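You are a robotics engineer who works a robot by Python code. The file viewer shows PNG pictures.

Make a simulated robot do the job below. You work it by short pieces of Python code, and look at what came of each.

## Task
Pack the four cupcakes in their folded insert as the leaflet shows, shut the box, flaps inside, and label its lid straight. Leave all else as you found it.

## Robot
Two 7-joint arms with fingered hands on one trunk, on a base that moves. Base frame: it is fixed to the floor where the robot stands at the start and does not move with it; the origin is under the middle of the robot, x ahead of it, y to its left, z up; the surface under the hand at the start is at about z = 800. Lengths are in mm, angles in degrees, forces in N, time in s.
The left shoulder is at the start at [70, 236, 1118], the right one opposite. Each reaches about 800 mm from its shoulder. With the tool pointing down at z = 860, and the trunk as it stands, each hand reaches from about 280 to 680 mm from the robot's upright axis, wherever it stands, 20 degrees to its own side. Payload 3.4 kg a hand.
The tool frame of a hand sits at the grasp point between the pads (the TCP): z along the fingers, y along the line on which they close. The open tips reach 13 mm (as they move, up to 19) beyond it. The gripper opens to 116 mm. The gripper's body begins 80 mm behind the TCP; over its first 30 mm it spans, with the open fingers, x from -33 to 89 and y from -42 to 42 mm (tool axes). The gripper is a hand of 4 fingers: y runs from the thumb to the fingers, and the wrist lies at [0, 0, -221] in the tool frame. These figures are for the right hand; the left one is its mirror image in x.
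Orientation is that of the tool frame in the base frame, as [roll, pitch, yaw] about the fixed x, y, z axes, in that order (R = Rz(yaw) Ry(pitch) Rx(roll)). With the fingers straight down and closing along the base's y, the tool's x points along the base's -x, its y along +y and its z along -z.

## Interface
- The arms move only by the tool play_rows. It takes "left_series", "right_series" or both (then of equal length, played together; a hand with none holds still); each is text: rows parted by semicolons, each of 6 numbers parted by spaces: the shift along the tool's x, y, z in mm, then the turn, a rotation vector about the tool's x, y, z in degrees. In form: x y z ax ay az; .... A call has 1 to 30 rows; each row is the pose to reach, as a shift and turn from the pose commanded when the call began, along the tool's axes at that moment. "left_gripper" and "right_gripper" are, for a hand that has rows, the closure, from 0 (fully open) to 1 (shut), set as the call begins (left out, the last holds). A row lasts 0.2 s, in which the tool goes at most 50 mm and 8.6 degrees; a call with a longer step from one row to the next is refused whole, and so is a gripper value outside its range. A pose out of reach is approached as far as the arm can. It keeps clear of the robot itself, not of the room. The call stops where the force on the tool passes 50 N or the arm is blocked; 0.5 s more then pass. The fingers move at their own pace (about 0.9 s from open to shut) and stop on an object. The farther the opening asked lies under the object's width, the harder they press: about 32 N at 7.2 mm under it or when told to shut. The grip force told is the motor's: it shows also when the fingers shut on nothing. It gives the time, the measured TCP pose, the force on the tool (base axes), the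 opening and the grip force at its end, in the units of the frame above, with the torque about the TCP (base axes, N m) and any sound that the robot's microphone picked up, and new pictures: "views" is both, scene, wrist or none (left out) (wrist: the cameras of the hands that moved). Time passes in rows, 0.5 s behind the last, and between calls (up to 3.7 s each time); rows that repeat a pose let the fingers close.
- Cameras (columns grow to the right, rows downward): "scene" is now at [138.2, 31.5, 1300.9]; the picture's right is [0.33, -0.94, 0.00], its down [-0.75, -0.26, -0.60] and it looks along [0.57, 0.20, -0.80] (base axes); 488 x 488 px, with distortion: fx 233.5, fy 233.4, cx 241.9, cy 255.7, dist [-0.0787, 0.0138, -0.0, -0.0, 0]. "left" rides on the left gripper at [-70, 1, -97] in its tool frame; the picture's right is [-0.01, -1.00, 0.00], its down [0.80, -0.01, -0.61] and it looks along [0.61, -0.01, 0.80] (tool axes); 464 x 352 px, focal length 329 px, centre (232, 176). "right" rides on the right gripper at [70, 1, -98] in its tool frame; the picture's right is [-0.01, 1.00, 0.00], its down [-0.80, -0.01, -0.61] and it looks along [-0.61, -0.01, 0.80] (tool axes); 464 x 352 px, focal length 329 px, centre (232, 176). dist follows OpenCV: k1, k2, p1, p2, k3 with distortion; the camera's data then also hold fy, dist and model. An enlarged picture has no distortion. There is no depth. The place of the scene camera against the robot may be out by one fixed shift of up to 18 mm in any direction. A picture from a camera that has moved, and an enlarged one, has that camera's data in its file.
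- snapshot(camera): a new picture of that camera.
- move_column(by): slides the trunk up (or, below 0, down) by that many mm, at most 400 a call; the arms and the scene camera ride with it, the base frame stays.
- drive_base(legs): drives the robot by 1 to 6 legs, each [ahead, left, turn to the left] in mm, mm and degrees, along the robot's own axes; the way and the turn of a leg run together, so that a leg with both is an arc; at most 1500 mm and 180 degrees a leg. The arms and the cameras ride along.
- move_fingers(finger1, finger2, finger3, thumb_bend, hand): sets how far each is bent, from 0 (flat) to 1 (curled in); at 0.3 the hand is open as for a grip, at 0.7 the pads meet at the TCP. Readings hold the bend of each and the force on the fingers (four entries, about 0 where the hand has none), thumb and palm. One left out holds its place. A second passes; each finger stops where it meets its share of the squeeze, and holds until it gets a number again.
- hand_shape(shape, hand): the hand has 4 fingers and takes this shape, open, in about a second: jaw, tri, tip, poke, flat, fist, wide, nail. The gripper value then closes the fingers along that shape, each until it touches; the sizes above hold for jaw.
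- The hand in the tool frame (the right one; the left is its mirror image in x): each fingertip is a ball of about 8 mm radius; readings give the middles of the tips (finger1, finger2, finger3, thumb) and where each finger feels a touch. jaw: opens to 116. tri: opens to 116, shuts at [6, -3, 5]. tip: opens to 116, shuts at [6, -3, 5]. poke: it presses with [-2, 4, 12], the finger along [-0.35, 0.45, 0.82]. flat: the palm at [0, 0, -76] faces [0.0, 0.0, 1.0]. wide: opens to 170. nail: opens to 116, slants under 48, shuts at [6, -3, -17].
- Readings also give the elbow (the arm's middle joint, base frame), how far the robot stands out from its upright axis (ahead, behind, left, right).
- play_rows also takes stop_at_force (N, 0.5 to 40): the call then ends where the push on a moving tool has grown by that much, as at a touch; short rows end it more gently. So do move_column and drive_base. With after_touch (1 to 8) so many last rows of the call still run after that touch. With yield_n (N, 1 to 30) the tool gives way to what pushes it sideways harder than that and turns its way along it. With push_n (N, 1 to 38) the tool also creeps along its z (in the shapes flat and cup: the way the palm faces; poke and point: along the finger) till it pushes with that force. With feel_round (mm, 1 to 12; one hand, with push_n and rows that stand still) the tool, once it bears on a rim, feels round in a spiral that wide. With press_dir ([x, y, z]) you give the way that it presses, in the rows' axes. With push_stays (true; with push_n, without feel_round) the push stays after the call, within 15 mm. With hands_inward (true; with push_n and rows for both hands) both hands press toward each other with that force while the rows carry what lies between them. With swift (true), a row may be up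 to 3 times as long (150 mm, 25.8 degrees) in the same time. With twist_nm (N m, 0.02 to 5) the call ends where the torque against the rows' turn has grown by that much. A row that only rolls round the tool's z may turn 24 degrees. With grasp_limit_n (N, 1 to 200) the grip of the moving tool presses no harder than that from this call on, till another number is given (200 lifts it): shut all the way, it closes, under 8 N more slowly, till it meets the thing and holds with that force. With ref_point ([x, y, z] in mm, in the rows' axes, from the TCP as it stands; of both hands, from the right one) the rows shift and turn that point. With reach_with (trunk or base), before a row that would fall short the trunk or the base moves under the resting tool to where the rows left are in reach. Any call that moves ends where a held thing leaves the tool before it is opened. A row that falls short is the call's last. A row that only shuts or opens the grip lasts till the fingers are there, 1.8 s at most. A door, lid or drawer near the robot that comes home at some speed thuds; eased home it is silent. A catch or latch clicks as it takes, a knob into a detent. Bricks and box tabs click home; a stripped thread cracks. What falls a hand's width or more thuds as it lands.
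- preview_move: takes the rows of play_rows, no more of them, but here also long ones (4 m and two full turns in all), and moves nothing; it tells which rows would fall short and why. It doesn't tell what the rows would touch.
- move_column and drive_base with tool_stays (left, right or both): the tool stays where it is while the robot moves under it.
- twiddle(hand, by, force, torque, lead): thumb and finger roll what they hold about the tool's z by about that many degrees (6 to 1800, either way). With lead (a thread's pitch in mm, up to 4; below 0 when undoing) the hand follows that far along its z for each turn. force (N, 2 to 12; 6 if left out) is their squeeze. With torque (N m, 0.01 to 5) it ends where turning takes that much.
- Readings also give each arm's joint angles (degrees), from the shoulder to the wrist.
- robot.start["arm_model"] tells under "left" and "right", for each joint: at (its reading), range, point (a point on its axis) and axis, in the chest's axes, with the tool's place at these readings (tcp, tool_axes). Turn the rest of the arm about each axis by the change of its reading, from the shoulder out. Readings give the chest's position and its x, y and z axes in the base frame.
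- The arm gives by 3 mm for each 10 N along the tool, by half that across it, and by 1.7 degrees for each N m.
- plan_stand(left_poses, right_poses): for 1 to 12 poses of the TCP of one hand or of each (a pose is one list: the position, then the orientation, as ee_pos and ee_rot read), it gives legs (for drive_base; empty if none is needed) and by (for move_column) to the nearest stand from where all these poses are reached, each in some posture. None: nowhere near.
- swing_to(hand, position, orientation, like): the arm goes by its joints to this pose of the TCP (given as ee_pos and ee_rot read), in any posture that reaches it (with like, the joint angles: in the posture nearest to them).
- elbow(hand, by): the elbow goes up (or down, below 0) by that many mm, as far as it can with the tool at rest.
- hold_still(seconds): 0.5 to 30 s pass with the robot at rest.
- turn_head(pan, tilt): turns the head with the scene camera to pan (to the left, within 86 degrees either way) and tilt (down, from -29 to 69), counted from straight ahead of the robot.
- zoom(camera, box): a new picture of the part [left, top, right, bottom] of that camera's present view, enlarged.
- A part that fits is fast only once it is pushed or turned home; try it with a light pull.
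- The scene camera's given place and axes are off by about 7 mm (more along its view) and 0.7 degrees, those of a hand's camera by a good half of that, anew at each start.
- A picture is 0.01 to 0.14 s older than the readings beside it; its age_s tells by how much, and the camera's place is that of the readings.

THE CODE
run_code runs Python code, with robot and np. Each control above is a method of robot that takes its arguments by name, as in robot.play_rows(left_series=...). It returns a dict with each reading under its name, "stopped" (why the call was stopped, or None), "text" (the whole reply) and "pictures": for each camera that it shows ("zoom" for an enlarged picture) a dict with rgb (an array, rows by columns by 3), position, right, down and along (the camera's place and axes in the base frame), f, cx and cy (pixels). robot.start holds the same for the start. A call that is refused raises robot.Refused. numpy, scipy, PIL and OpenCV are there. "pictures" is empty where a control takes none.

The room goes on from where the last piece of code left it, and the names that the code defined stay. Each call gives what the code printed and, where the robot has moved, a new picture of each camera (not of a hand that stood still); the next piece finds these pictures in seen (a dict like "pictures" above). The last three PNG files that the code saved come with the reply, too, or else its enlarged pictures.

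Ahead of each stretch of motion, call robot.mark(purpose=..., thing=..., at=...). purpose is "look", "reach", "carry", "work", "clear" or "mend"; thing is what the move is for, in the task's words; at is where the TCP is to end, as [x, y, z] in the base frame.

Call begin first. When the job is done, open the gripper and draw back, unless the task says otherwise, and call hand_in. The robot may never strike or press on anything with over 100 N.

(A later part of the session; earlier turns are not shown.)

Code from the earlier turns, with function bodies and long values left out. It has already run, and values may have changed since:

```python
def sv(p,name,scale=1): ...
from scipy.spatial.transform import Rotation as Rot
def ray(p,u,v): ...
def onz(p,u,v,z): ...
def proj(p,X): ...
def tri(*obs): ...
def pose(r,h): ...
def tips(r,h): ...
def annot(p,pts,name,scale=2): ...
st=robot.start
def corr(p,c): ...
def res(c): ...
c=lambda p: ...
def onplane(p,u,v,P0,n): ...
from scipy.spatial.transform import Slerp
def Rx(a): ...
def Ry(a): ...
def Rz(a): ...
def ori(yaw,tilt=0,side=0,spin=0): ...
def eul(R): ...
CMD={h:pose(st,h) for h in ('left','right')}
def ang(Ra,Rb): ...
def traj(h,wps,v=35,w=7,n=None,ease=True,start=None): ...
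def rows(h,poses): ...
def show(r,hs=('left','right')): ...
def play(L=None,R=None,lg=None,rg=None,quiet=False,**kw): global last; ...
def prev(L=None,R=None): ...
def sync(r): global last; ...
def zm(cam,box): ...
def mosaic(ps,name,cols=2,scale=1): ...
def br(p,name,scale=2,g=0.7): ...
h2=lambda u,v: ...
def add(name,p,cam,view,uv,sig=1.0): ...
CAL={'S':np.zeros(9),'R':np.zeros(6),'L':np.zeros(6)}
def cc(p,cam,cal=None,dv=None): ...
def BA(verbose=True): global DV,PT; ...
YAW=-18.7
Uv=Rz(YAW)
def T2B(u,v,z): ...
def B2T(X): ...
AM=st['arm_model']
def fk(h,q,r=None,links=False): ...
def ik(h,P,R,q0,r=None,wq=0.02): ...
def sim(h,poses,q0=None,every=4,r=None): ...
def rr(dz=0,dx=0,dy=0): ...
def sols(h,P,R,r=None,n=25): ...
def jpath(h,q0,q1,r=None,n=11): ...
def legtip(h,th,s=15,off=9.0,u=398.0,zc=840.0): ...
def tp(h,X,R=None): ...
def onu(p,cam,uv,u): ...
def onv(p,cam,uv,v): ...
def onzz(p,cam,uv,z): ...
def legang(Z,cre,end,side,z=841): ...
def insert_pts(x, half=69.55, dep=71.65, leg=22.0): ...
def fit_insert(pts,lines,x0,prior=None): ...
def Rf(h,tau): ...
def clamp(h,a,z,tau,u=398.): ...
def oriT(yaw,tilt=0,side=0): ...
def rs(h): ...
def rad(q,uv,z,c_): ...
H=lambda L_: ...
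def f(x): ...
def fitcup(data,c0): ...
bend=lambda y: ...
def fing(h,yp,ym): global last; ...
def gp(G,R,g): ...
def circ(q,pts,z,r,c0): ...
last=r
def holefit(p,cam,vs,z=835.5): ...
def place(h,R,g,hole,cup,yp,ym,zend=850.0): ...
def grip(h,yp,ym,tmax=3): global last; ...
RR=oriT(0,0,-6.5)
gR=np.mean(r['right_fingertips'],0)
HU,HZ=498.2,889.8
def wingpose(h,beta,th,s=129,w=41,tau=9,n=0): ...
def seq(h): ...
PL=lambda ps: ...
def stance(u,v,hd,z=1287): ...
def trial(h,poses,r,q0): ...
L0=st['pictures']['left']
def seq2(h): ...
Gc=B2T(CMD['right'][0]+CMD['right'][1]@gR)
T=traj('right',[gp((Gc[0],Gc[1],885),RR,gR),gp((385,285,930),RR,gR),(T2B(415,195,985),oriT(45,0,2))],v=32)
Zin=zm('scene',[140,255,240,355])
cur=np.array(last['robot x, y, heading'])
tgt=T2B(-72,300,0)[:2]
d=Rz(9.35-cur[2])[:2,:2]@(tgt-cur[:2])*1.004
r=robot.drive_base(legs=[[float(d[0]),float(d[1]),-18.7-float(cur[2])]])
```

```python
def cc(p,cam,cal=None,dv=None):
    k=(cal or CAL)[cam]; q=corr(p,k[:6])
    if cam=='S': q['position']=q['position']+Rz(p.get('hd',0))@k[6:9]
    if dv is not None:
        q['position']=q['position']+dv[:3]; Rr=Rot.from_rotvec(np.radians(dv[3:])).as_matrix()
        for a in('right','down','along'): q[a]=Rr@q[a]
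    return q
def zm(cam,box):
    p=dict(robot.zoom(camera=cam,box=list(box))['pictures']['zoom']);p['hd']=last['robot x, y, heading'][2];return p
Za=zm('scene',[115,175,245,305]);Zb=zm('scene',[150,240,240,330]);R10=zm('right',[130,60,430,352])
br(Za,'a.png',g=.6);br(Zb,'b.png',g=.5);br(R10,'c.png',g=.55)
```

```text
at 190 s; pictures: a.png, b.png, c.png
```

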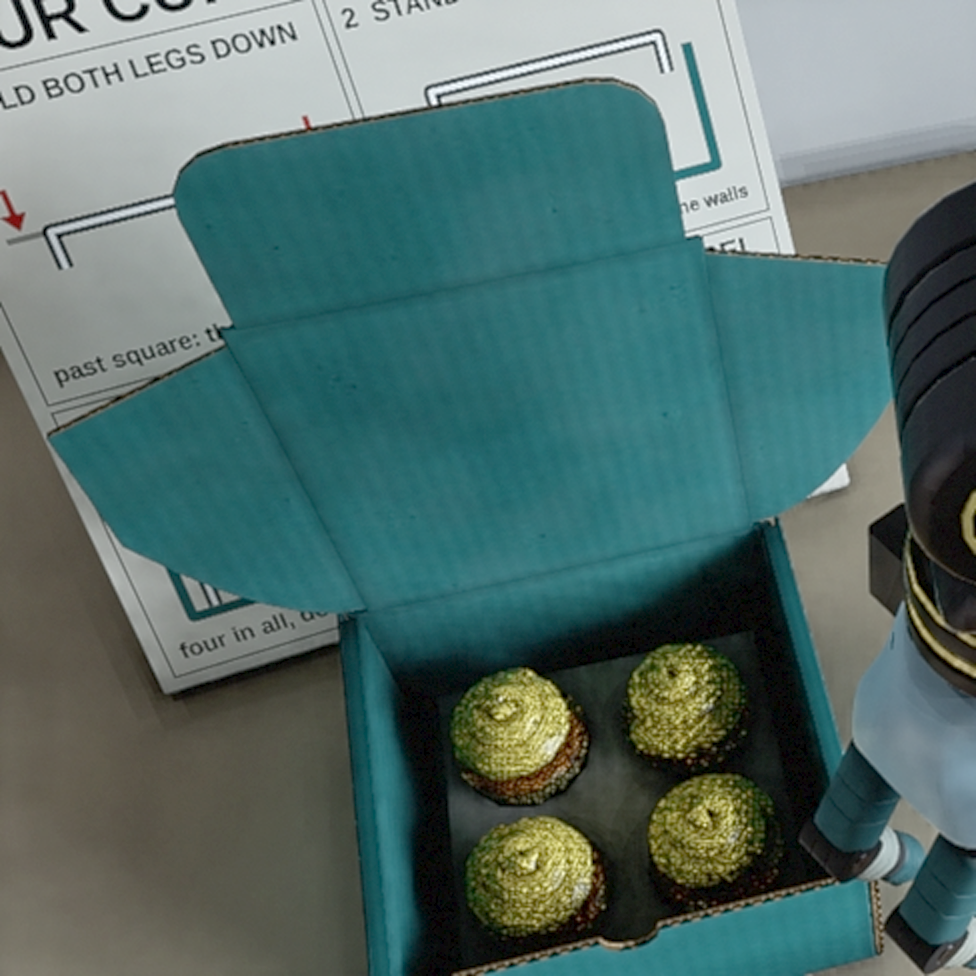

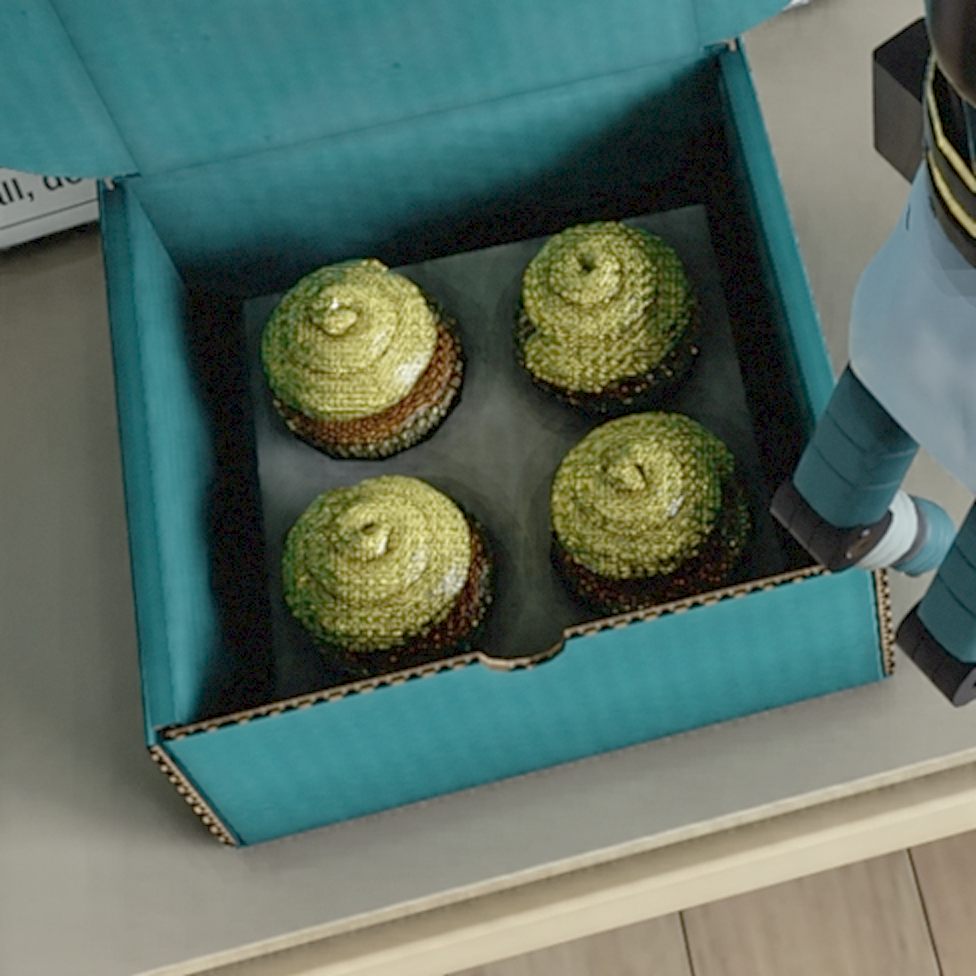

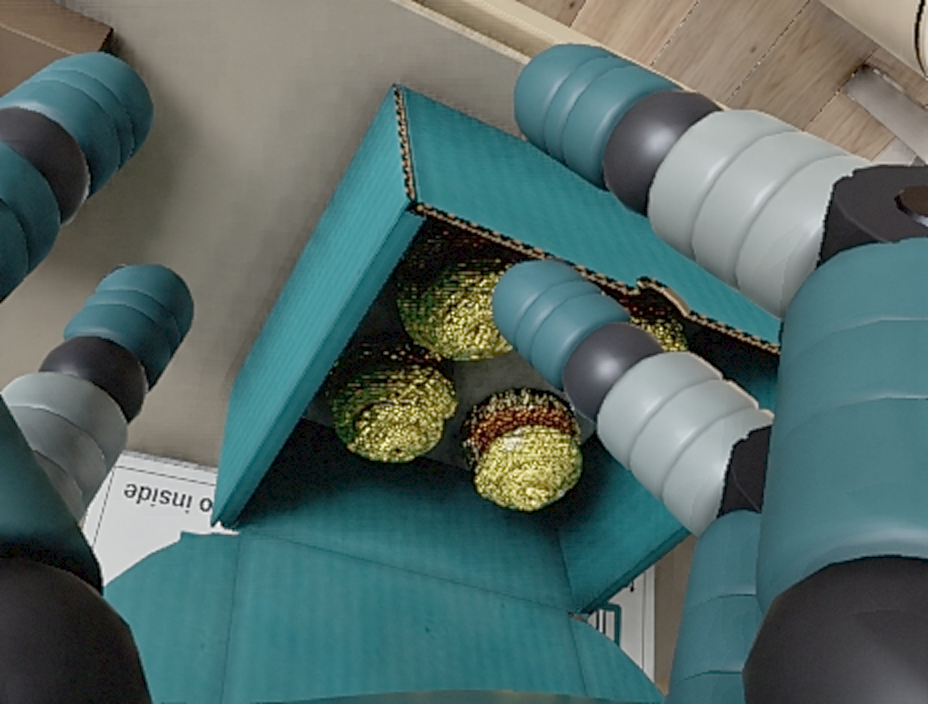

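```python
import inspect
np.set_printoptions(precision=1,suppress=True)
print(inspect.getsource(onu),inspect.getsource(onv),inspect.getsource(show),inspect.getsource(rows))
print('FL top',onzz(Zb,'S',(150,747),889.8),'FL bot',onzz(Zb,'S',(235,846),811.4),'FR bot',onzz(Zb,'S',(893,674),811.4),'BR top',onzz(Zb,'S',(743,38),889.8),'BL top',onzz(Zb,'S',(100,180),889.8))
print('R10 FR top',onzz(R10,'R',(408,209),889.8),'FR bot',onzz(R10,'R',(395,86),811.4),'BR top',onzz(R10,'R',(213,524),889.8))
Zc=zm('scene',(95,150,275,350))
br(Zc,'zc.png',g=0.8)
s=robot.snapshot(camera='scene')['pictures']['scene'];br(s,'s.png',g=0.8)
l=robot.snapshot(camera='left')['pictures']['left'];br(l,'l.png',g=0.8)
```

```text
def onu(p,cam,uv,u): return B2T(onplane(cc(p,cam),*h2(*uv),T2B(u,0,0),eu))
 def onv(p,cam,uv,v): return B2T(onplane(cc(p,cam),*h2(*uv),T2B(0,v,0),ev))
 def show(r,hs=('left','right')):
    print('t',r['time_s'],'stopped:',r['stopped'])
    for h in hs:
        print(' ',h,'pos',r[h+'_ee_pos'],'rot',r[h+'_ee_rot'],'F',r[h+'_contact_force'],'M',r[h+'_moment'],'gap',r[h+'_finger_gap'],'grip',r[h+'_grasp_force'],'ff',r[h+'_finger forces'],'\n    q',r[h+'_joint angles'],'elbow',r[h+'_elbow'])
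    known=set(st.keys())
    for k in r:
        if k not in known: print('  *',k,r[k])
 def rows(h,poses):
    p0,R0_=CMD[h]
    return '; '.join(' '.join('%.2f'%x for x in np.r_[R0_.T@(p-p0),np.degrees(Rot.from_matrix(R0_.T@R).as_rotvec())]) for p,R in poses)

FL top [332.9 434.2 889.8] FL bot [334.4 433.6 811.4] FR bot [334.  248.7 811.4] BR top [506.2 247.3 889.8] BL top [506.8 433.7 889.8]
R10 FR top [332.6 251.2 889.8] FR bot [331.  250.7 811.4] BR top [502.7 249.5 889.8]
at 190 s; pictures: zc.png, s.png, l.png
```

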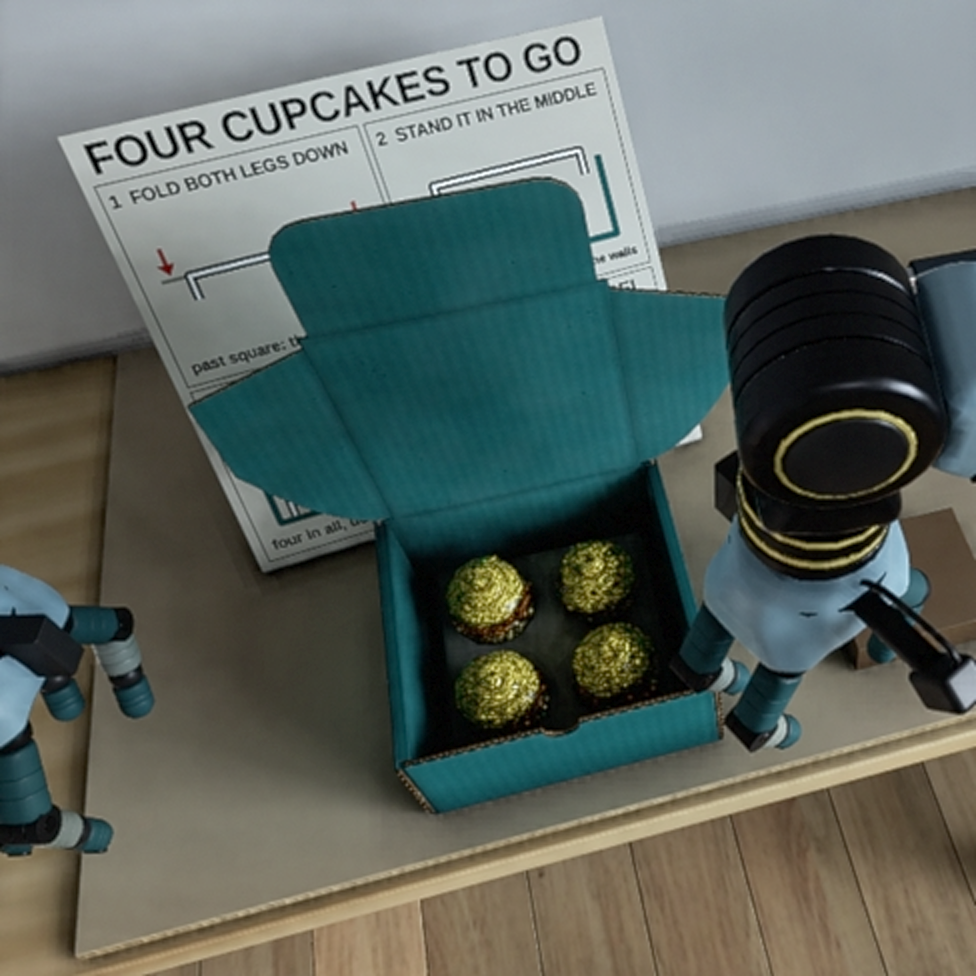

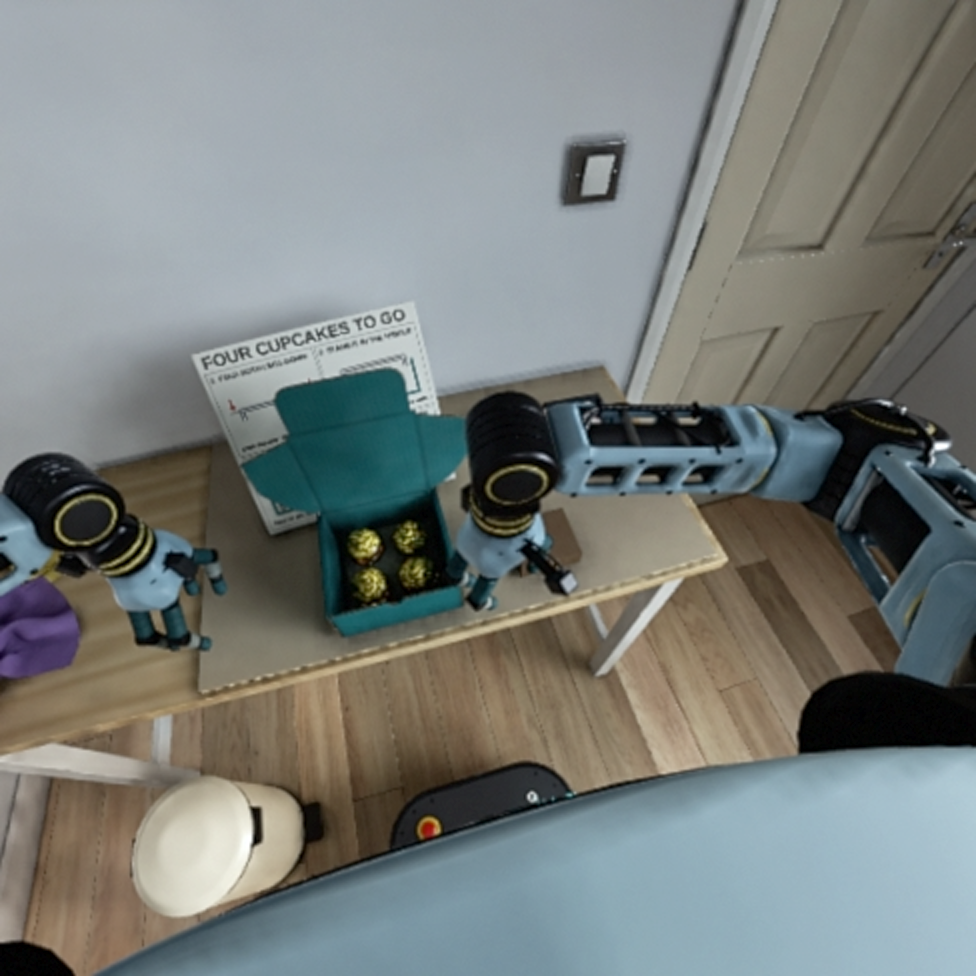

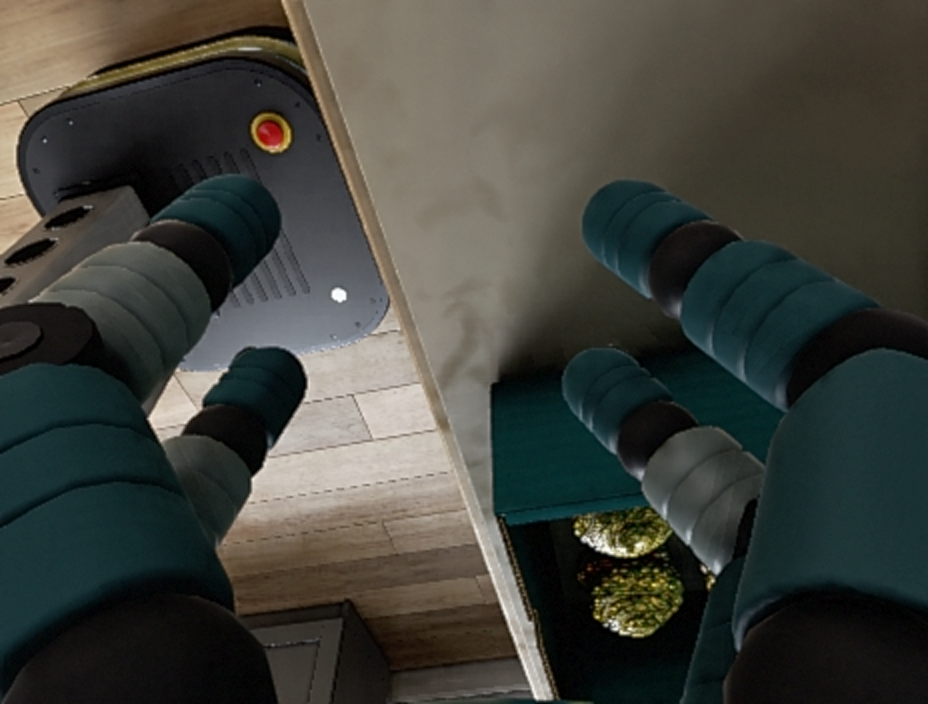

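```python
l=dict(l)
print('L FL top',onzz(l,'L',(497,516),889.8),'FL bot',onzz(l,'L',(492,384),811.4))
for nm,uv,z in [('FLt',(397,768),889.8),('FLb',(437,812),811.4),('FRb',(722,737),811.4),('BLt',(376,524),889.8),('BRt',(655,461),889.8)]: print(nm,onzz(Zc,'S',uv,z))
for U in (498.2,504):
  print(U)
  for nm,uv in [('wingL',(190,405)),('lidTL',(303,338)),('lidTR',(607,281)),('hingeL',(387,519)),('hingeR',(644,466)),('flapTL',(290,222)),('flapTR',(545,179))]: print('  ',nm,onu(Zc,'S',uv,U))
print(last['robot x, y, heading'])
print(CAL)
```

```text
L FL top [331.9 431.2 889.8] FL bot [332.6 433.1 811.4]
FLt [334.2 434.2 889.8]
FLb [335.  432.  811.4]
FRb [335.  249.3 811.4]
BLt [504.6 433.4 889.8]
BRt [505.1 249.2 889.8]
498.2
   wingL [ 498.2  486.5 1034.3]
   lidTL [ 498.2  417.7 1065. ]
   lidTR [ 498.2  260.3 1062.8]
   hingeL [498.2 423.6 900.9]
   hingeR [498.2 257.5 896.2]
   flapTL [ 498.2  398.4 1136.1]
   flapTR [ 498.2  280.9 1134.2]
504
   wingL [ 504.   489.1 1028.5]
   lidTL [ 504.   419.4 1059.5]
   lidTR [ 504.   259.9 1057.4]
   hingeL [504.  425.4 893.3]
   hingeR [504.  257.1 888.5]
   flapTL [ 504.   399.9 1131.6]
   flapTR [ 504.   280.8 1129.7]
[25.3, 310.8, -18.9]
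{'S': array([-0.8,  0.6, -3.3,  0.1, -0.1,  0.5, -0. , 10.4,  4.4]), 'R': array([-4. ,  4.7,  2.5,  0.1, -0.2,  0.1]), 'L': array([-2.3,  3.1, -2.7,  0.1,  0. , -0. ])}
at 190 s; pictures: none, as the robot has not moved
```

```python
HU=503.2;VC={'right':261.0,'left':421.0}
def tt(h,X): return B2T(X[0])
wp={}
for h in('left','right'):
    H=wingpose(h,90,0,s=187,w=50)
    p0=B2T(CMD[h][0]);p1=B2T(H[0])
    mid=np.array([p0[0]*.45+p1[0]*.55,p0[1]*.45+p1[1]*.55,p1[2]-8])
    sl=Slerp([0,1],Rot.from_matrix(np.array([CMD[h][1],H[1]])))
    wp[h]=[(T2B(*mid),sl(.6).as_matrix()),H]
    print(h,p0,mid,p1)
n=max(len(traj(h,wp[h])) for h in wp)
TL=traj('left',wp['left'],n=n);TR=traj('right',wp['right'],n=n)
print(n);prev(L=TL,R=TR)
for h,T in(('left',TL),('right',TR)):
    q=sim(h,T,every=20)
    sim(h,seq2(h),q0=q,every=1)
print(AM['left']['range'],AM['right']['range'])
```

```text
left [353.5 568.8 956.2] [ 435.8  515.4 1073.7] [ 503.2  471.8 1081.7]
right [282.8 213.7 985.1] [ 404.   211.8 1073.7] [ 503.2  210.2 1081.7]
11
every row is in reach
left fingertips at the last pose, as now bent (base frame): [[591.0, 320.0, 1075.0], [579.0, 285.0, 1082.0], [645.0, 262.0, 1082.0], [657.0, 297.0, 1075.0]]
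right fingertips at the last pose, as now bent (base frame): [[514.0, 33.0, 1075.0], [526.0, 68.0, 1082.0], [590.0, 47.0, 1081.0], [578.0, 12.0, 1077.0]]
0 [521.  420.6 972.7] [  74.1   64.3  -88.6  110.9   79.4  -80.1 -145.7] err 0.0 elbow [ 376.8  683.2 1251.4] wrist [ 522.7  421.8 1194.2]
10 [ 627.9  285.5 1081.7] [  85.7   33.6  -80.7   70.1   91.6  -89.8 -143.6] err 0.0 elbow [ 441.1  549.  1276.3] wrist [ 639.   318.4 1300.5]
0 [ 627.9  285.5 1079.7] [  85.5   33.6  -80.8   70.1   91.5  -89.6 -143.7] err 0.0 elbow [ 441.   549.  1275.4] wrist [ 639.   318.4 1298.5]
1 [ 625.   277.  1023.7] [  80.5   32.2  -82.8   69.    89.1  -83.5 -144. ] err 0.0 elbow [ 439.7  542.8 1252.5] wrist [ 636.1  309.9 1242.5]
2 [ 610.7  279.2 1023.7] [  79.7   36.6  -82.9   78.8   86.1  -81.2 -118.6] err 0.0 elbow [ 435.8  564.  1251.2] wrist [ 609.9  313.9 1242.5]
3 [ 593.1  274.9 1023.7] [ 79.1  38.8 -83.1  87.5  81.1 -80.4 -86.6] err 0.0 elbow [ 433.2  574.3 1249.7] wrist [ 577.7  306.1 1242.5]
4 [ 579.   263.6 1023.7] [ 78.8  37.1 -83.3  91.6  76.  -82.4 -55.7] err 0.0 elbow [ 434.7  566.7 1247.4] wrist [ 551.9  285.3 1242.5]
5 [ 571.   247.3 1023.7] [ 78.6  32.3 -83.2  90.5  72.4 -86.4 -27.1] err 0.0 elbow [ 438.3  544.  1244.5] wrist [ 537.3  255.7 1242.5]
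6 [ 549.6  254.6 1014.5] [ 76.   38.8 -85.4 106.2  60.4 -82.3 -16.4] err 0.0 elbow [ 430.5  575.4 1236.3] wrist [ 480.4  274.9 1223.9]
7 [ 530.   261.2 1001.4] [ 72.4  43.1 -89.  117.9  44.8 -80.2  -6.1] err 0.0 elbow [ 421.2  596.2 1224.1] wrist [ 427.4  292.9 1195.2]
8 [512.9 267.  985. ] [ 67.6  45.2 -94.2 125.2  25.9 -80.3   3.4] err 0.0 elbow [ 411.4  608.  1206.8] wrist [ 380.   309.  1157.2]
9 [498.7 271.8 965.6] [  61.9   45.2 -100.7  127.5    5.3  -82.    11.9] err 0.0 elbow [ 401.1  611.8 1185.2] wrist [ 339.5  322.7 1111. ]
10 [489.8 274.8 948.5] [  57.3   43.7 -106.2  125.6  -10.7  -83.9   18.3] err 0.0 elbow [ 392.8  609.3 1166.4] wrist [ 313.   331.6 1069.2]
11 [482.6 277.3 927.8] [  52.5   40.5 -111.6  119.5  -26.5  -86.6   25.5] err 0.0 elbow [ 383.5  600.4 1144.7] wrist [ 290.   339.4 1018. ]
12 [446.8 288.8 945.2] [  51.1   41.9 -113.6  127.   -29.5  -93.2   23.8] err 0.0 elbow [ 378.2  608.1 1142.2] wrist [ 254.2  351.  1035.3]
0 [346.4 108.1 998.3] [ 63.2  38.6 -76.6 121.6  69.7 -95.1 -41.2] err 0.0 elbow [ 167.5 -148.6 1189.3] wrist [ 340.2  100.7 1219.5]
10 [ 544.    37.8 1081.7] [  80.6   19.6  -70.9   64.6   81.5  -94.2 -137.1] err 0.0 elbow [ 246.6  -88.4 1253.4] wrist [ 533.     5.  1300.4]
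0 [ 544.    37.8 1079.7] [  80.4   19.6  -71.    64.6   81.4  -94.  -137.2] err 0.0 elbow [ 246.5  -88.4 1252.5] wrist [ 533.     5.  1298.4]
1 [ 546.9   46.3 1023.7] [  75.6   18.2  -73.4   62.8   78.8  -88.2 -138. ] err 0.0 elbow [ 246.3  -80.8 1228.9] wrist [ 535.9   13.5 1242.4]
2 [ 534.2   53.3 1023.7] [  73.5   22.1  -72.7   72.9   75.4  -87.4 -112.4] err 0.0 elbow [ 234.1  -95.9 1221.1] wrist [ 512.6   26.2 1242.4]
3 [ 522.9   67.4 1023.7] [ 71.6  23.1 -72.1  80.9  70.  -88.4 -81.3] err 0.0 elbow [ 228.9  -99.4 1213.1] wrist [ 491.9   52.  1242.4]
4 [ 518.5   84.9 1023.7] [ 70.3  20.3 -71.7  83.4  64.5 -91.5 -52.1] err 0.0 elbow [ 234.8  -87.9 1206.7] wrist [ 483.9   84.2 1242.4]
5 [ 522.1  102.7 1023.7] [ 69.8  14.6 -71.   80.2  59.8 -95.7 -25.7] err 0.0 elbow [ 247.8  -63.9 1202.9] wrist [ 490.3  116.6 1242.4]
6 [ 500.6  109.9 1014.5] [ 66.1  20.6 -74.3  96.4  50.1 -93.1 -15.9] err 0.0 elbow [ 227.7  -86.1 1187.4] wrist [ 433.4  135.9 1223.8]
7 [ 481.   116.6 1001.4] [ 62.8  24.4 -79.3 108.   37.3 -91.4  -7.1] err 0.0 elbow [ 210.7  -98.5 1173.1] wrist [ 380.4  153.8 1195.1]
8 [463.9 122.4 985. ] [ 59.4  26.4 -86.2 115.   21.9 -90.8   1. ] err 0.0 elbow [ 197.  -103.  1158.1] wrist [ 333.   169.9 1157.1]
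9 [449.7 127.2 965.6] [ 55.9  26.7 -94.4 117.3   5.  -91.    8.6] err 0.0 elbow [ 186.4 -100.5 1141.9] wrist [ 292.5  183.6 1111. ]
10 [440.8 130.2 948.5] [  53.2   25.7 -101.   115.5   -8.5  -91.7   14.6] err 0.0 elbow [ 180.   -93.9 1128.2] wrist [ 266.   192.6 1069.1]
11 [433.6 132.6 927.8] [  50.    23.3 -107.8  109.9  -22.1  -93.    21.5] err 0.0 elbow [ 175.1  -81.4 1112.6] wrist [ 243.1  200.3 1017.9]
12 [398.1 145.2 945.2] [  48.7   23.4 -109.5  116.9  -24.2 -100.2   20. ] err 0.0 elbow [ 170.3  -80.8 1108. ] wrist [ 207.6  212.9 1035.3]
[[-66.0, 170.0], [-23.0, 147.0], [-147.0, 147.0], [2.0, 144.0], [-164.0, 164.0], [-115.0, 115.0], [-172.0, 172.0]] [[-66.0, 170.0], [-23.0, 147.0], [-147.0, 147.0], [2.0, 144.0], [-164.0, 164.0], [-115.0, 115.0], [-172.0, 172.0]]
at 190 s; pictures: scene
```

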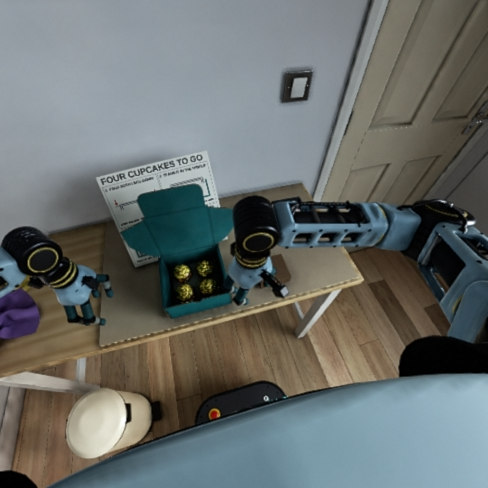

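```python
robot.mark(purpose='reach',thing='the wings of the box lid',at=[float(x) for x in wingpose('right',90,0)[0]])
r=play(L=TL,R=TR,lg=0.63,rg=0.63,grasp_limit_n=12,views='both')
PL1,PR1,PS1=r['pictures']['left'],r['pictures']['right'],r['pictures']['scene']
def wingpts(h,beta=90,th=0):
    b=np.radians(beta);t=np.radians(th)
    es=np.array([-np.cos(b),0,np.sin(b)]);ed=np.array([-np.sin(b),0,-np.cos(b)]);eo=np.array([0,1. if h=='left' else -1.,0]);ew=np.cos(t)*eo+np.sin(t)*ed
    return [Uv@(np.array([HU,VC[h],HZ])+s*es+w*ew) for s,w in[(161,0),(148.5,35),(136,70),(105,70),(75,70),(0,0),(80,0)]]
annot(cc(PL1,'L'),wingpts('left'),'a.png');annot(cc(PR1,'R'),wingpts('right'),'b.png')
print(r['left_fingertips'],r['right_fingertips'])
```

```text
t 193.2 stopped: None
  left pos [629.9, 288.9, 1083.0] rot [-179.9, -9.1, -108.9] F [0.8, -0.9, 1.3] M [0.02, 0.0, 0.03] gap 44.0 grip 0.0 ff [0.0, 0.0, 0.0, 0.1, 0.0, 0.0] 
    q [85.3, 33.7, -79.4, 70.8, 90.8, -90.5, -143.3] elbow [438.2, 555.9, 1275.6]
  right pos [542.6, 41.6, 1083.7] rot [-179.9, 8.8, -108.9] F [-0.8, -0.2, -0.3] M [0.01, 0.03, 0.0] gap 42.1 grip 0.0 ff [0.0, 0.1, 0.0, 0.1, 0.0, 0.1] 
    q [80.0, 20.4, -69.9, 66.7, 80.8, -94.9, -135.9] elbow [242.6, -85.0, 1253.7]
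  * left joints allow a turn about the tool's z of [20.0, -310.0]
  * right joints allow a turn about the tool's z of [310.0, -30.0]
[[-18.3, 30.4, 4.1], [19.4, 29.4, 4.1], [18.9, -29.4, 4.8], [-17.6, -30.4, 4.1]] [[18.9, 29.0, 5.2], [-19.6, 29.1, 5.0], [-18.8, -29.0, 5.3], [18.0, -29.0, 4.3]]
at 193 s; pictures: scene, right, left, a.png, b.png
```

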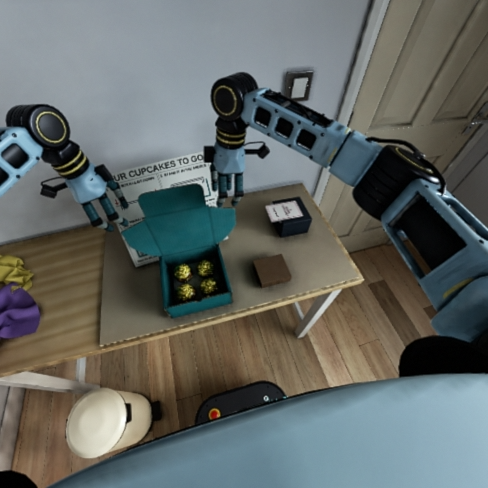

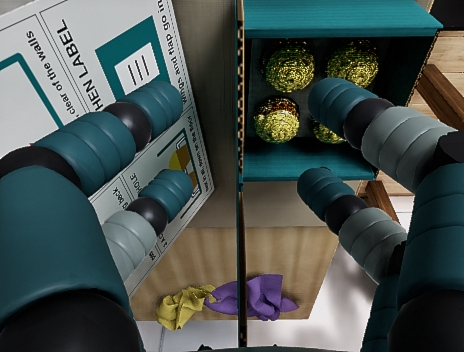

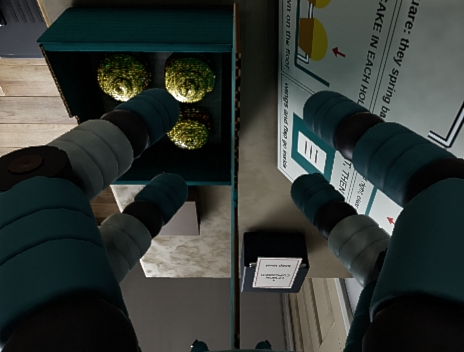

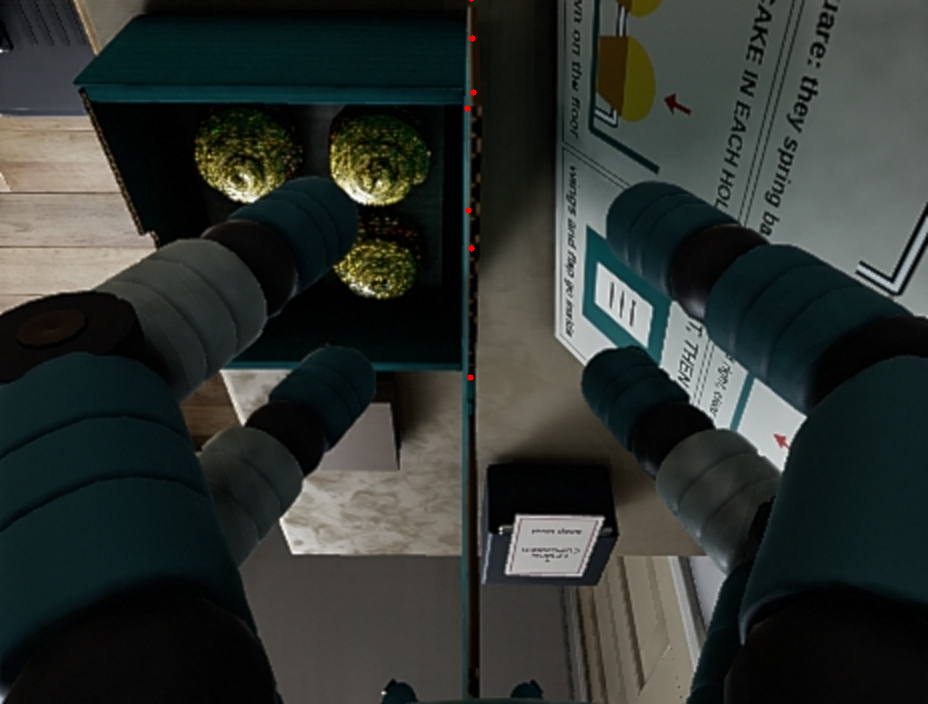

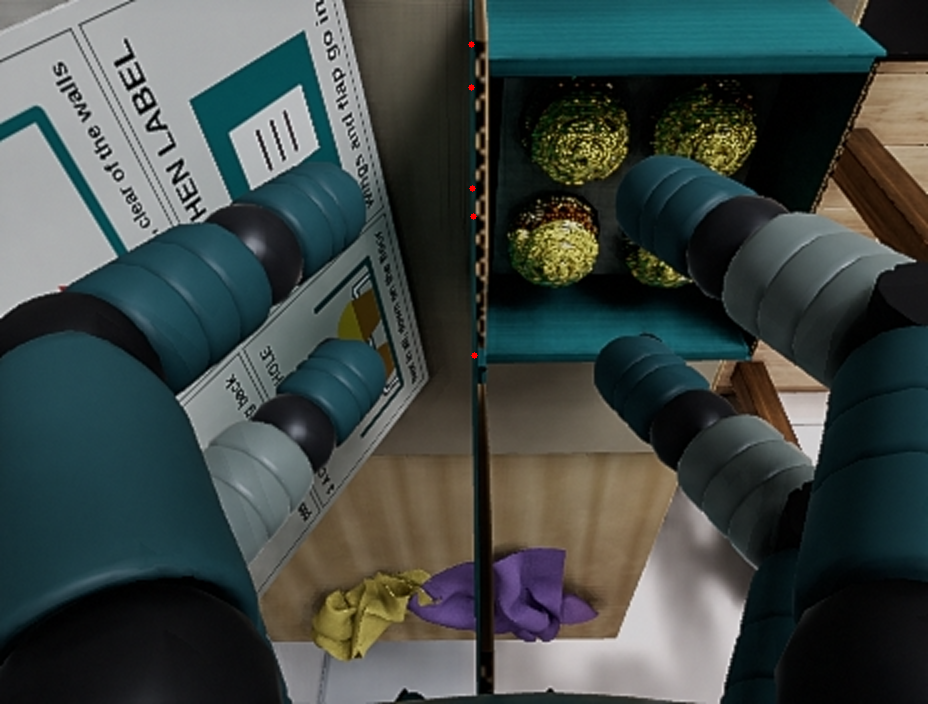

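```python
sync(r)
HU=502.5
W0=42
TL=traj('left',[wingpose('left',90,0,w=W0)],v=18);TR=traj('right',[wingpose('right',90,0,w=W0)],v=18)
r=play(L=TL,R=TR,lg=0.8,rg=0.8,quiet=True)
print([ (B2T(pose(r,h)[0]),B2T(CMD[h][0])) for h in('left','right')],r['left_contact_force'],r['right_contact_force'])
r=play(L=[CMD['left']]*2,R=[CMD['right']]*2,lg=1,rg=1,grasp_limit_n=12,views='both')
print(r['left_fingertips'],r['right_fingertips'],r.get('left_touch'),r.get('right_touch'))
```

```text
[(array([ 501.4,  461.9, 1022.8]), array([ 502.5,  463.8, 1023.7])), (array([ 501.9,  217.7, 1022.8]), array([ 502.5,  218.2, 1023.7]))] [1.1, -0.4, 0.7] [0.4, 1.3, -1.0]
t 196.7 stopped: None
  left pos [623.0, 277.0, 1022.8] rot [-180.0, -9.0, -108.4] F [0.6, 0.1, -0.9] M [0.0, -0.02, -0.01] gap 0.0 grip 11.3 ff [12.6, 10.2, 10.8, 0.0, 12.3, 0.0] 
    q [80.4, 32.5, -82.8, 70.7, 88.7, -83.5, -142.2] elbow [437.8, 549.6, 1249.8]
  right pos [545.1, 45.6, 1022.6] rot [-179.9, 9.2, -108.4] F [-0.1, 0.6, 1.0] M [0.0, 0.0, -0.02] gap 0.7 grip 12.5 ff [11.2, 10.2, 10.5, 0.0, 10.6, 0.1] 
    q [75.3, 19.9, -73.4, 64.8, 79.3, -87.8, -137.9] elbow [238.3, -84.3, 1229.1]
  * left_mean force [0.25, 0.0, 0.08]
  * left_touch [[-19.9, 0.9, 5.3], [19.4, 0.8, 3.8], [19.1, -2.5, 4.3], [-18.4, -1.9, 5.8]]
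  * right_mean force [-0.39, 0.33, 0.12]
  * right_touch [[18.5, 1.2, 3.7], [-19.4, 1.9, 3.8], [-18.2, -1.5, 3.7], [18.4, -2.4, 4.0]]
  * left joints allow a turn about the tool's z of [20.0, -310.0]
  * right joints allow a turn about the tool's z of [340.0, -30.0]
[[-19.3, 5.1, 4.8], [19.2, 6.1, 4.6], [18.8, -7.2, 4.1], [-17.9, -7.7, 4.7]] [[18.8, 6.6, 4.3], [-18.9, 7.6, 4.2], [-18.4, -6.5, 4.0], [17.9, -7.3, 3.9]] [[-19.9, 0.9, 5.3], [19.4, 0.8, 3.8], [19.1, -2.5, 4.3], [-18.4, -1.9, 5.8]] [[18.5, 1.2, 3.7], [-19.4, 1.9, 3.8], [-18.2, -1.5, 3.7], [18.4, -2.4, 4.0]]
at 197 s; pictures: scene, right, left
```

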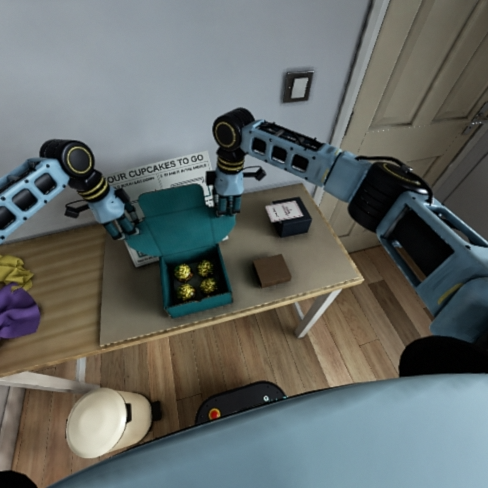

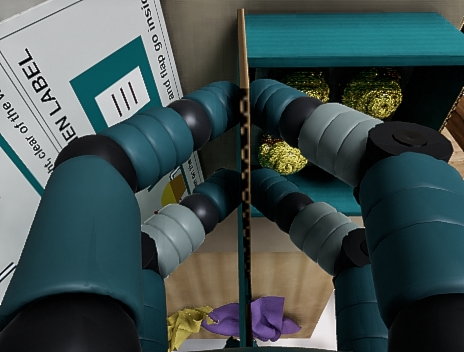

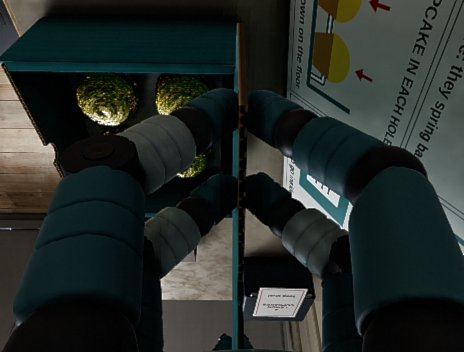

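```python
sync(r)
def ease(n,k=0.36):
    s=np.arange(1,n+1)/n; return s-k*np.sin(2*np.pi*s)/(2*np.pi)
TH=95
E=ease(17)
TL=[wingpose('left',90,TH*e,w=W0) for e in E];TR=[wingpose('right',90,TH*e,w=W0) for e in E]
prev(L=TL,R=TR)
robot.mark(purpose='work',thing='the wings of the box lid',at=[float(x) for x in TR[-1][0]])
r=play(L=TL,R=TR,stop_at_force=18,views='both')
print([ (B2T(pose(r,h)[0]),B2T(CMD[h][0])) for h in('left','right')])
print(r['left_fingertips'],r['right_fingertips'])
```

```text
every row is in reach
left fingertips at the last pose, as now bent (base frame): [[549.0, 247.0, 1017.0], [585.0, 239.0, 1024.0], [589.0, 251.0, 1024.0], [553.0, 260.0, 1017.0]]
right fingertips at the last pose, as now bent (base frame): [[508.0, 117.0, 1017.0], [542.0, 102.0, 1023.0], [537.0, 90.0, 1023.0], [503.0, 104.0, 1018.0]]
t 200.8 stopped: None
  left pos [567.9, 250.4, 1022.4] rot [-179.9, -9.1, -13.6] F [0.8, 2.7, -0.1] M [0.04, 0.04, 0.03] gap 0.0 grip 11.8 ff [11.8, 9.3, 11.5, 0.0, 13.1, 0.0] 
    q [78.8, 32.5, -83.5, 91.9, 72.2, -86.8, -25.8] elbow [434.1, 552.1, 1245.1]
  right pos [521.3, 102.5, 1023.6] rot [-180.0, 8.7, 155.8] F [-0.1, -2.9, -0.2] M [0.0, 0.02, -0.07] gap 0.7 grip 11.8 ff [10.6, 9.6, 11.9, 0.1, 11.9, 0.0] 
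    q [70.5, 15.8, -72.0, 81.4, 61.1, -95.3, -24.7] elbow [243.9, -66.4, 1207.5]
  * left_touch [[-18.4, -0.5, 5.2], [19.5, 1.3, 4.4], [17.9, -2.1, 4.6], [-17.5, -2.5, 4.7]]
  * right_touch [[17.5, 0.3, 4.1], [-19.1, 0.9, 4.7], [-18.1, -2.0, 4.2], [18.1, -3.5, 3.8]]
  * left joints allow a turn about the tool's z of [140.0, -220.0]
  * right joints allow a turn about the tool's z of [230.0, -150.0]
[(array([ 457.6,  419.3, 1022.4]), array([ 459.9,  417.3, 1023.7])), (array([ 460.9,  264.2, 1023.6]), array([ 459.9,  264.7, 1023.7]))]
[[-19.3, 5.1, 4.8], [19.2, 6.1, 4.6], [18.8, -7.2, 4.1], [-18.2, -7.8, 5.2]] [[18.8, 6.6, 4.3], [-18.9, 7.6, 4.2], [-18.4, -6.5, 4.0], [18.6, -7.7, 4.2]]
at 201 s; pictures: scene, right, left
```

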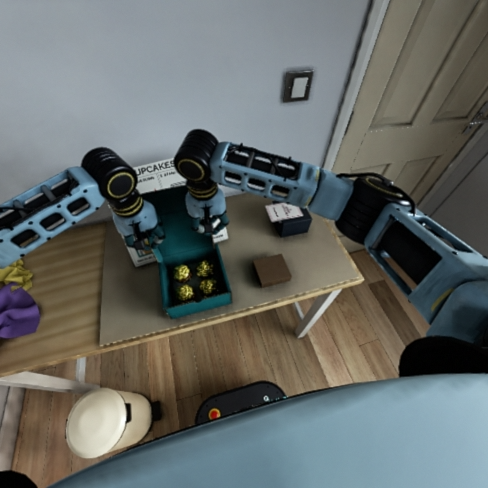

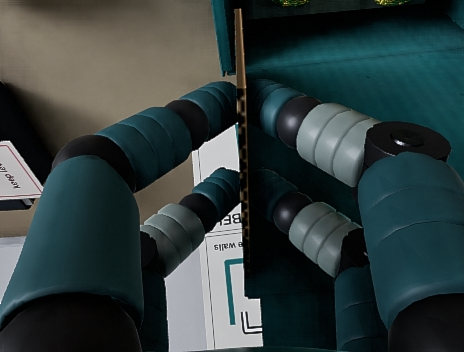

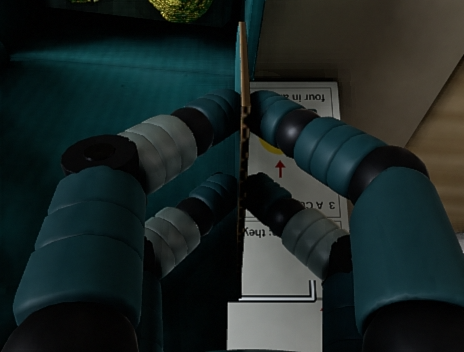

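```python
Zd=zm('scene',(115,180,265,330))
def boxpts(du=5,dv=1.3):
    return [T2B(u+du,v+dv,z) for u,v,z in[(327,246.7,889.8),(327,432.5,889.8),(499.5,246.7,889.8),(499.5,432.5,889.8),(327,246.7,811.4),(327,432.5,811.4)]]
p=dict(Zd);p['rgb']=(255*(p['rgb']/255.)**.6).astype(np.uint8)
annot(cc(p,'S'),boxpts()+wingpts('left',90,95)+wingpts('right',90,95),'a.png')
E=ease(14)
TL=[wingpose('left',90-57*e,TH,w=W0) for e in E];TR=[wingpose('right',90-57*e,TH,w=W0) for e in E]
prev(L=TL,R=TR)
```

```text
every row is in reach
left fingertips at the last pose, as now bent (base frame): [[475.0, 273.0, 909.0], [490.0, 271.0, 944.0], [493.0, 284.0, 943.0], [479.0, 286.0, 909.0]]
right fingertips at the last pose, as now bent (base frame): [[433.0, 142.0, 909.0], [446.0, 135.0, 944.0], [441.0, 122.0, 943.0], [428.0, 129.0, 909.0]]
at 201 s; pictures: scene, a.png
```

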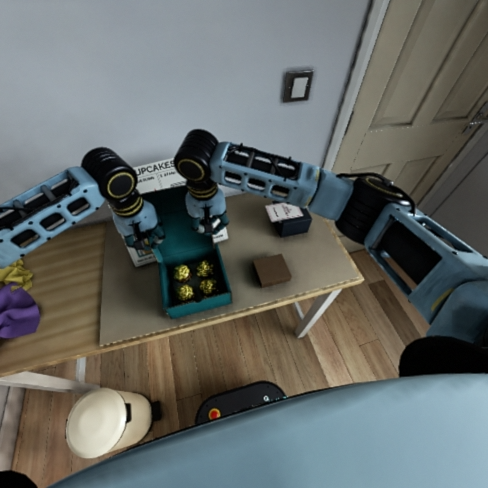

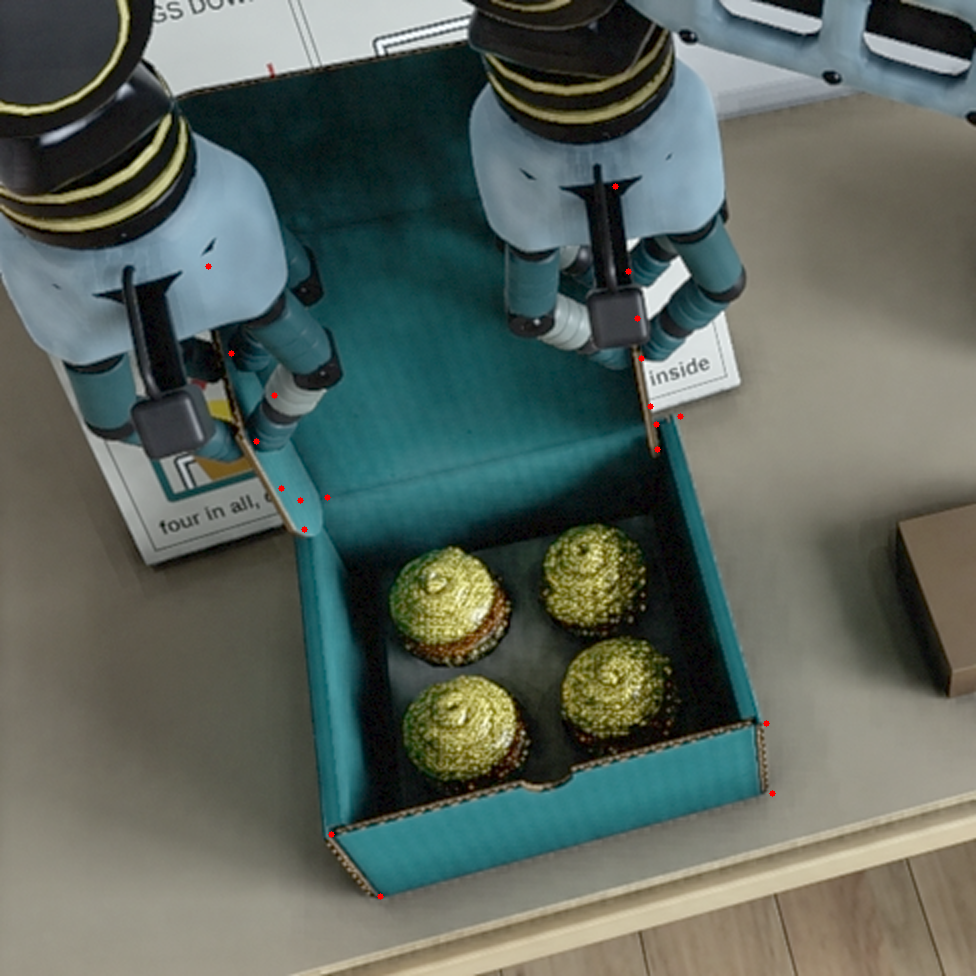

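```python
robot.mark(purpose='work',thing='the box lid with its wings',at=[float(x) for x in TR[-1][0]])
r=play(L=TL,R=TR,stop_at_force=12,views='both')
print([ (B2T(pose(r,h)[0]),B2T(CMD[h][0])) for h in('left','right')])
print(r['left_fingertips'],r['right_fingertips'])
Zd=zm('scene',(115,200,265,350));br(Zd,'a.png',g=0.7)
```

```text
t 207.1 stopped: None
  left pos [479.8, 280.7, 927.5] rot [169.9, -65.9, -6.8] F [2.4, 2.1, 0.1] M [-0.01, -0.05, 0.02] gap 0.0 grip 11.4 ff [11.9, 9.5, 11.4, 0.1, 12.5, 0.0] 
    q [54.4, 39.2, -114.3, 119.3, -26.0, -88.2, 27.0] elbow [389.1, 598.3, 1148.7]
  right pos [432.2, 134.2, 928.7] rot [169.8, 65.5, 148.7] F [-1.4, -2.3, 2.5] M [0.02, -0.06, -0.01] gap 0.9 grip 12.2 ff [10.2, 10.2, 12.2, 0.0, 11.1, 0.1] 
    q [51.9, 23.0, -109.9, 110.2, -20.7, -94.0, 23.6] elbow [181.7, -75.0, 1120.4]
  * left_touch [[-19.2, 0.0, 4.7], [19.2, 0.4, 4.7], [19.1, -1.8, 4.0], [-18.2, -2.7, 5.1]]
  * right_touch [[18.3, -0.2, 5.1], [-19.6, 1.4, 4.1], [-17.9, -2.2, 3.7], [18.0, -2.8, 4.1]]
  * left joints allow a turn about the tool's z of [230.0, -220.0]
  * right joints allow a turn about the tool's z of [200.0, -240.0]
[(array([364.5, 419.7, 927.5]), array([367. , 417.3, 927. ])), (array([366.4, 265.7, 928.7]), array([367. , 264.7, 927. ]))]
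[[-19.3, 5.1, 4.8], [19.2, 6.1, 4.6], [20.1, -8.1, 3.9], [-18.2, -7.8, 5.2]] [[18.8, 6.6, 4.3], [-18.9, 7.6, 4.2], [-18.4, -6.5, 4.0], [18.6, -7.7, 4.2]]
at 207 s; pictures: scene, right, left, a.png
```

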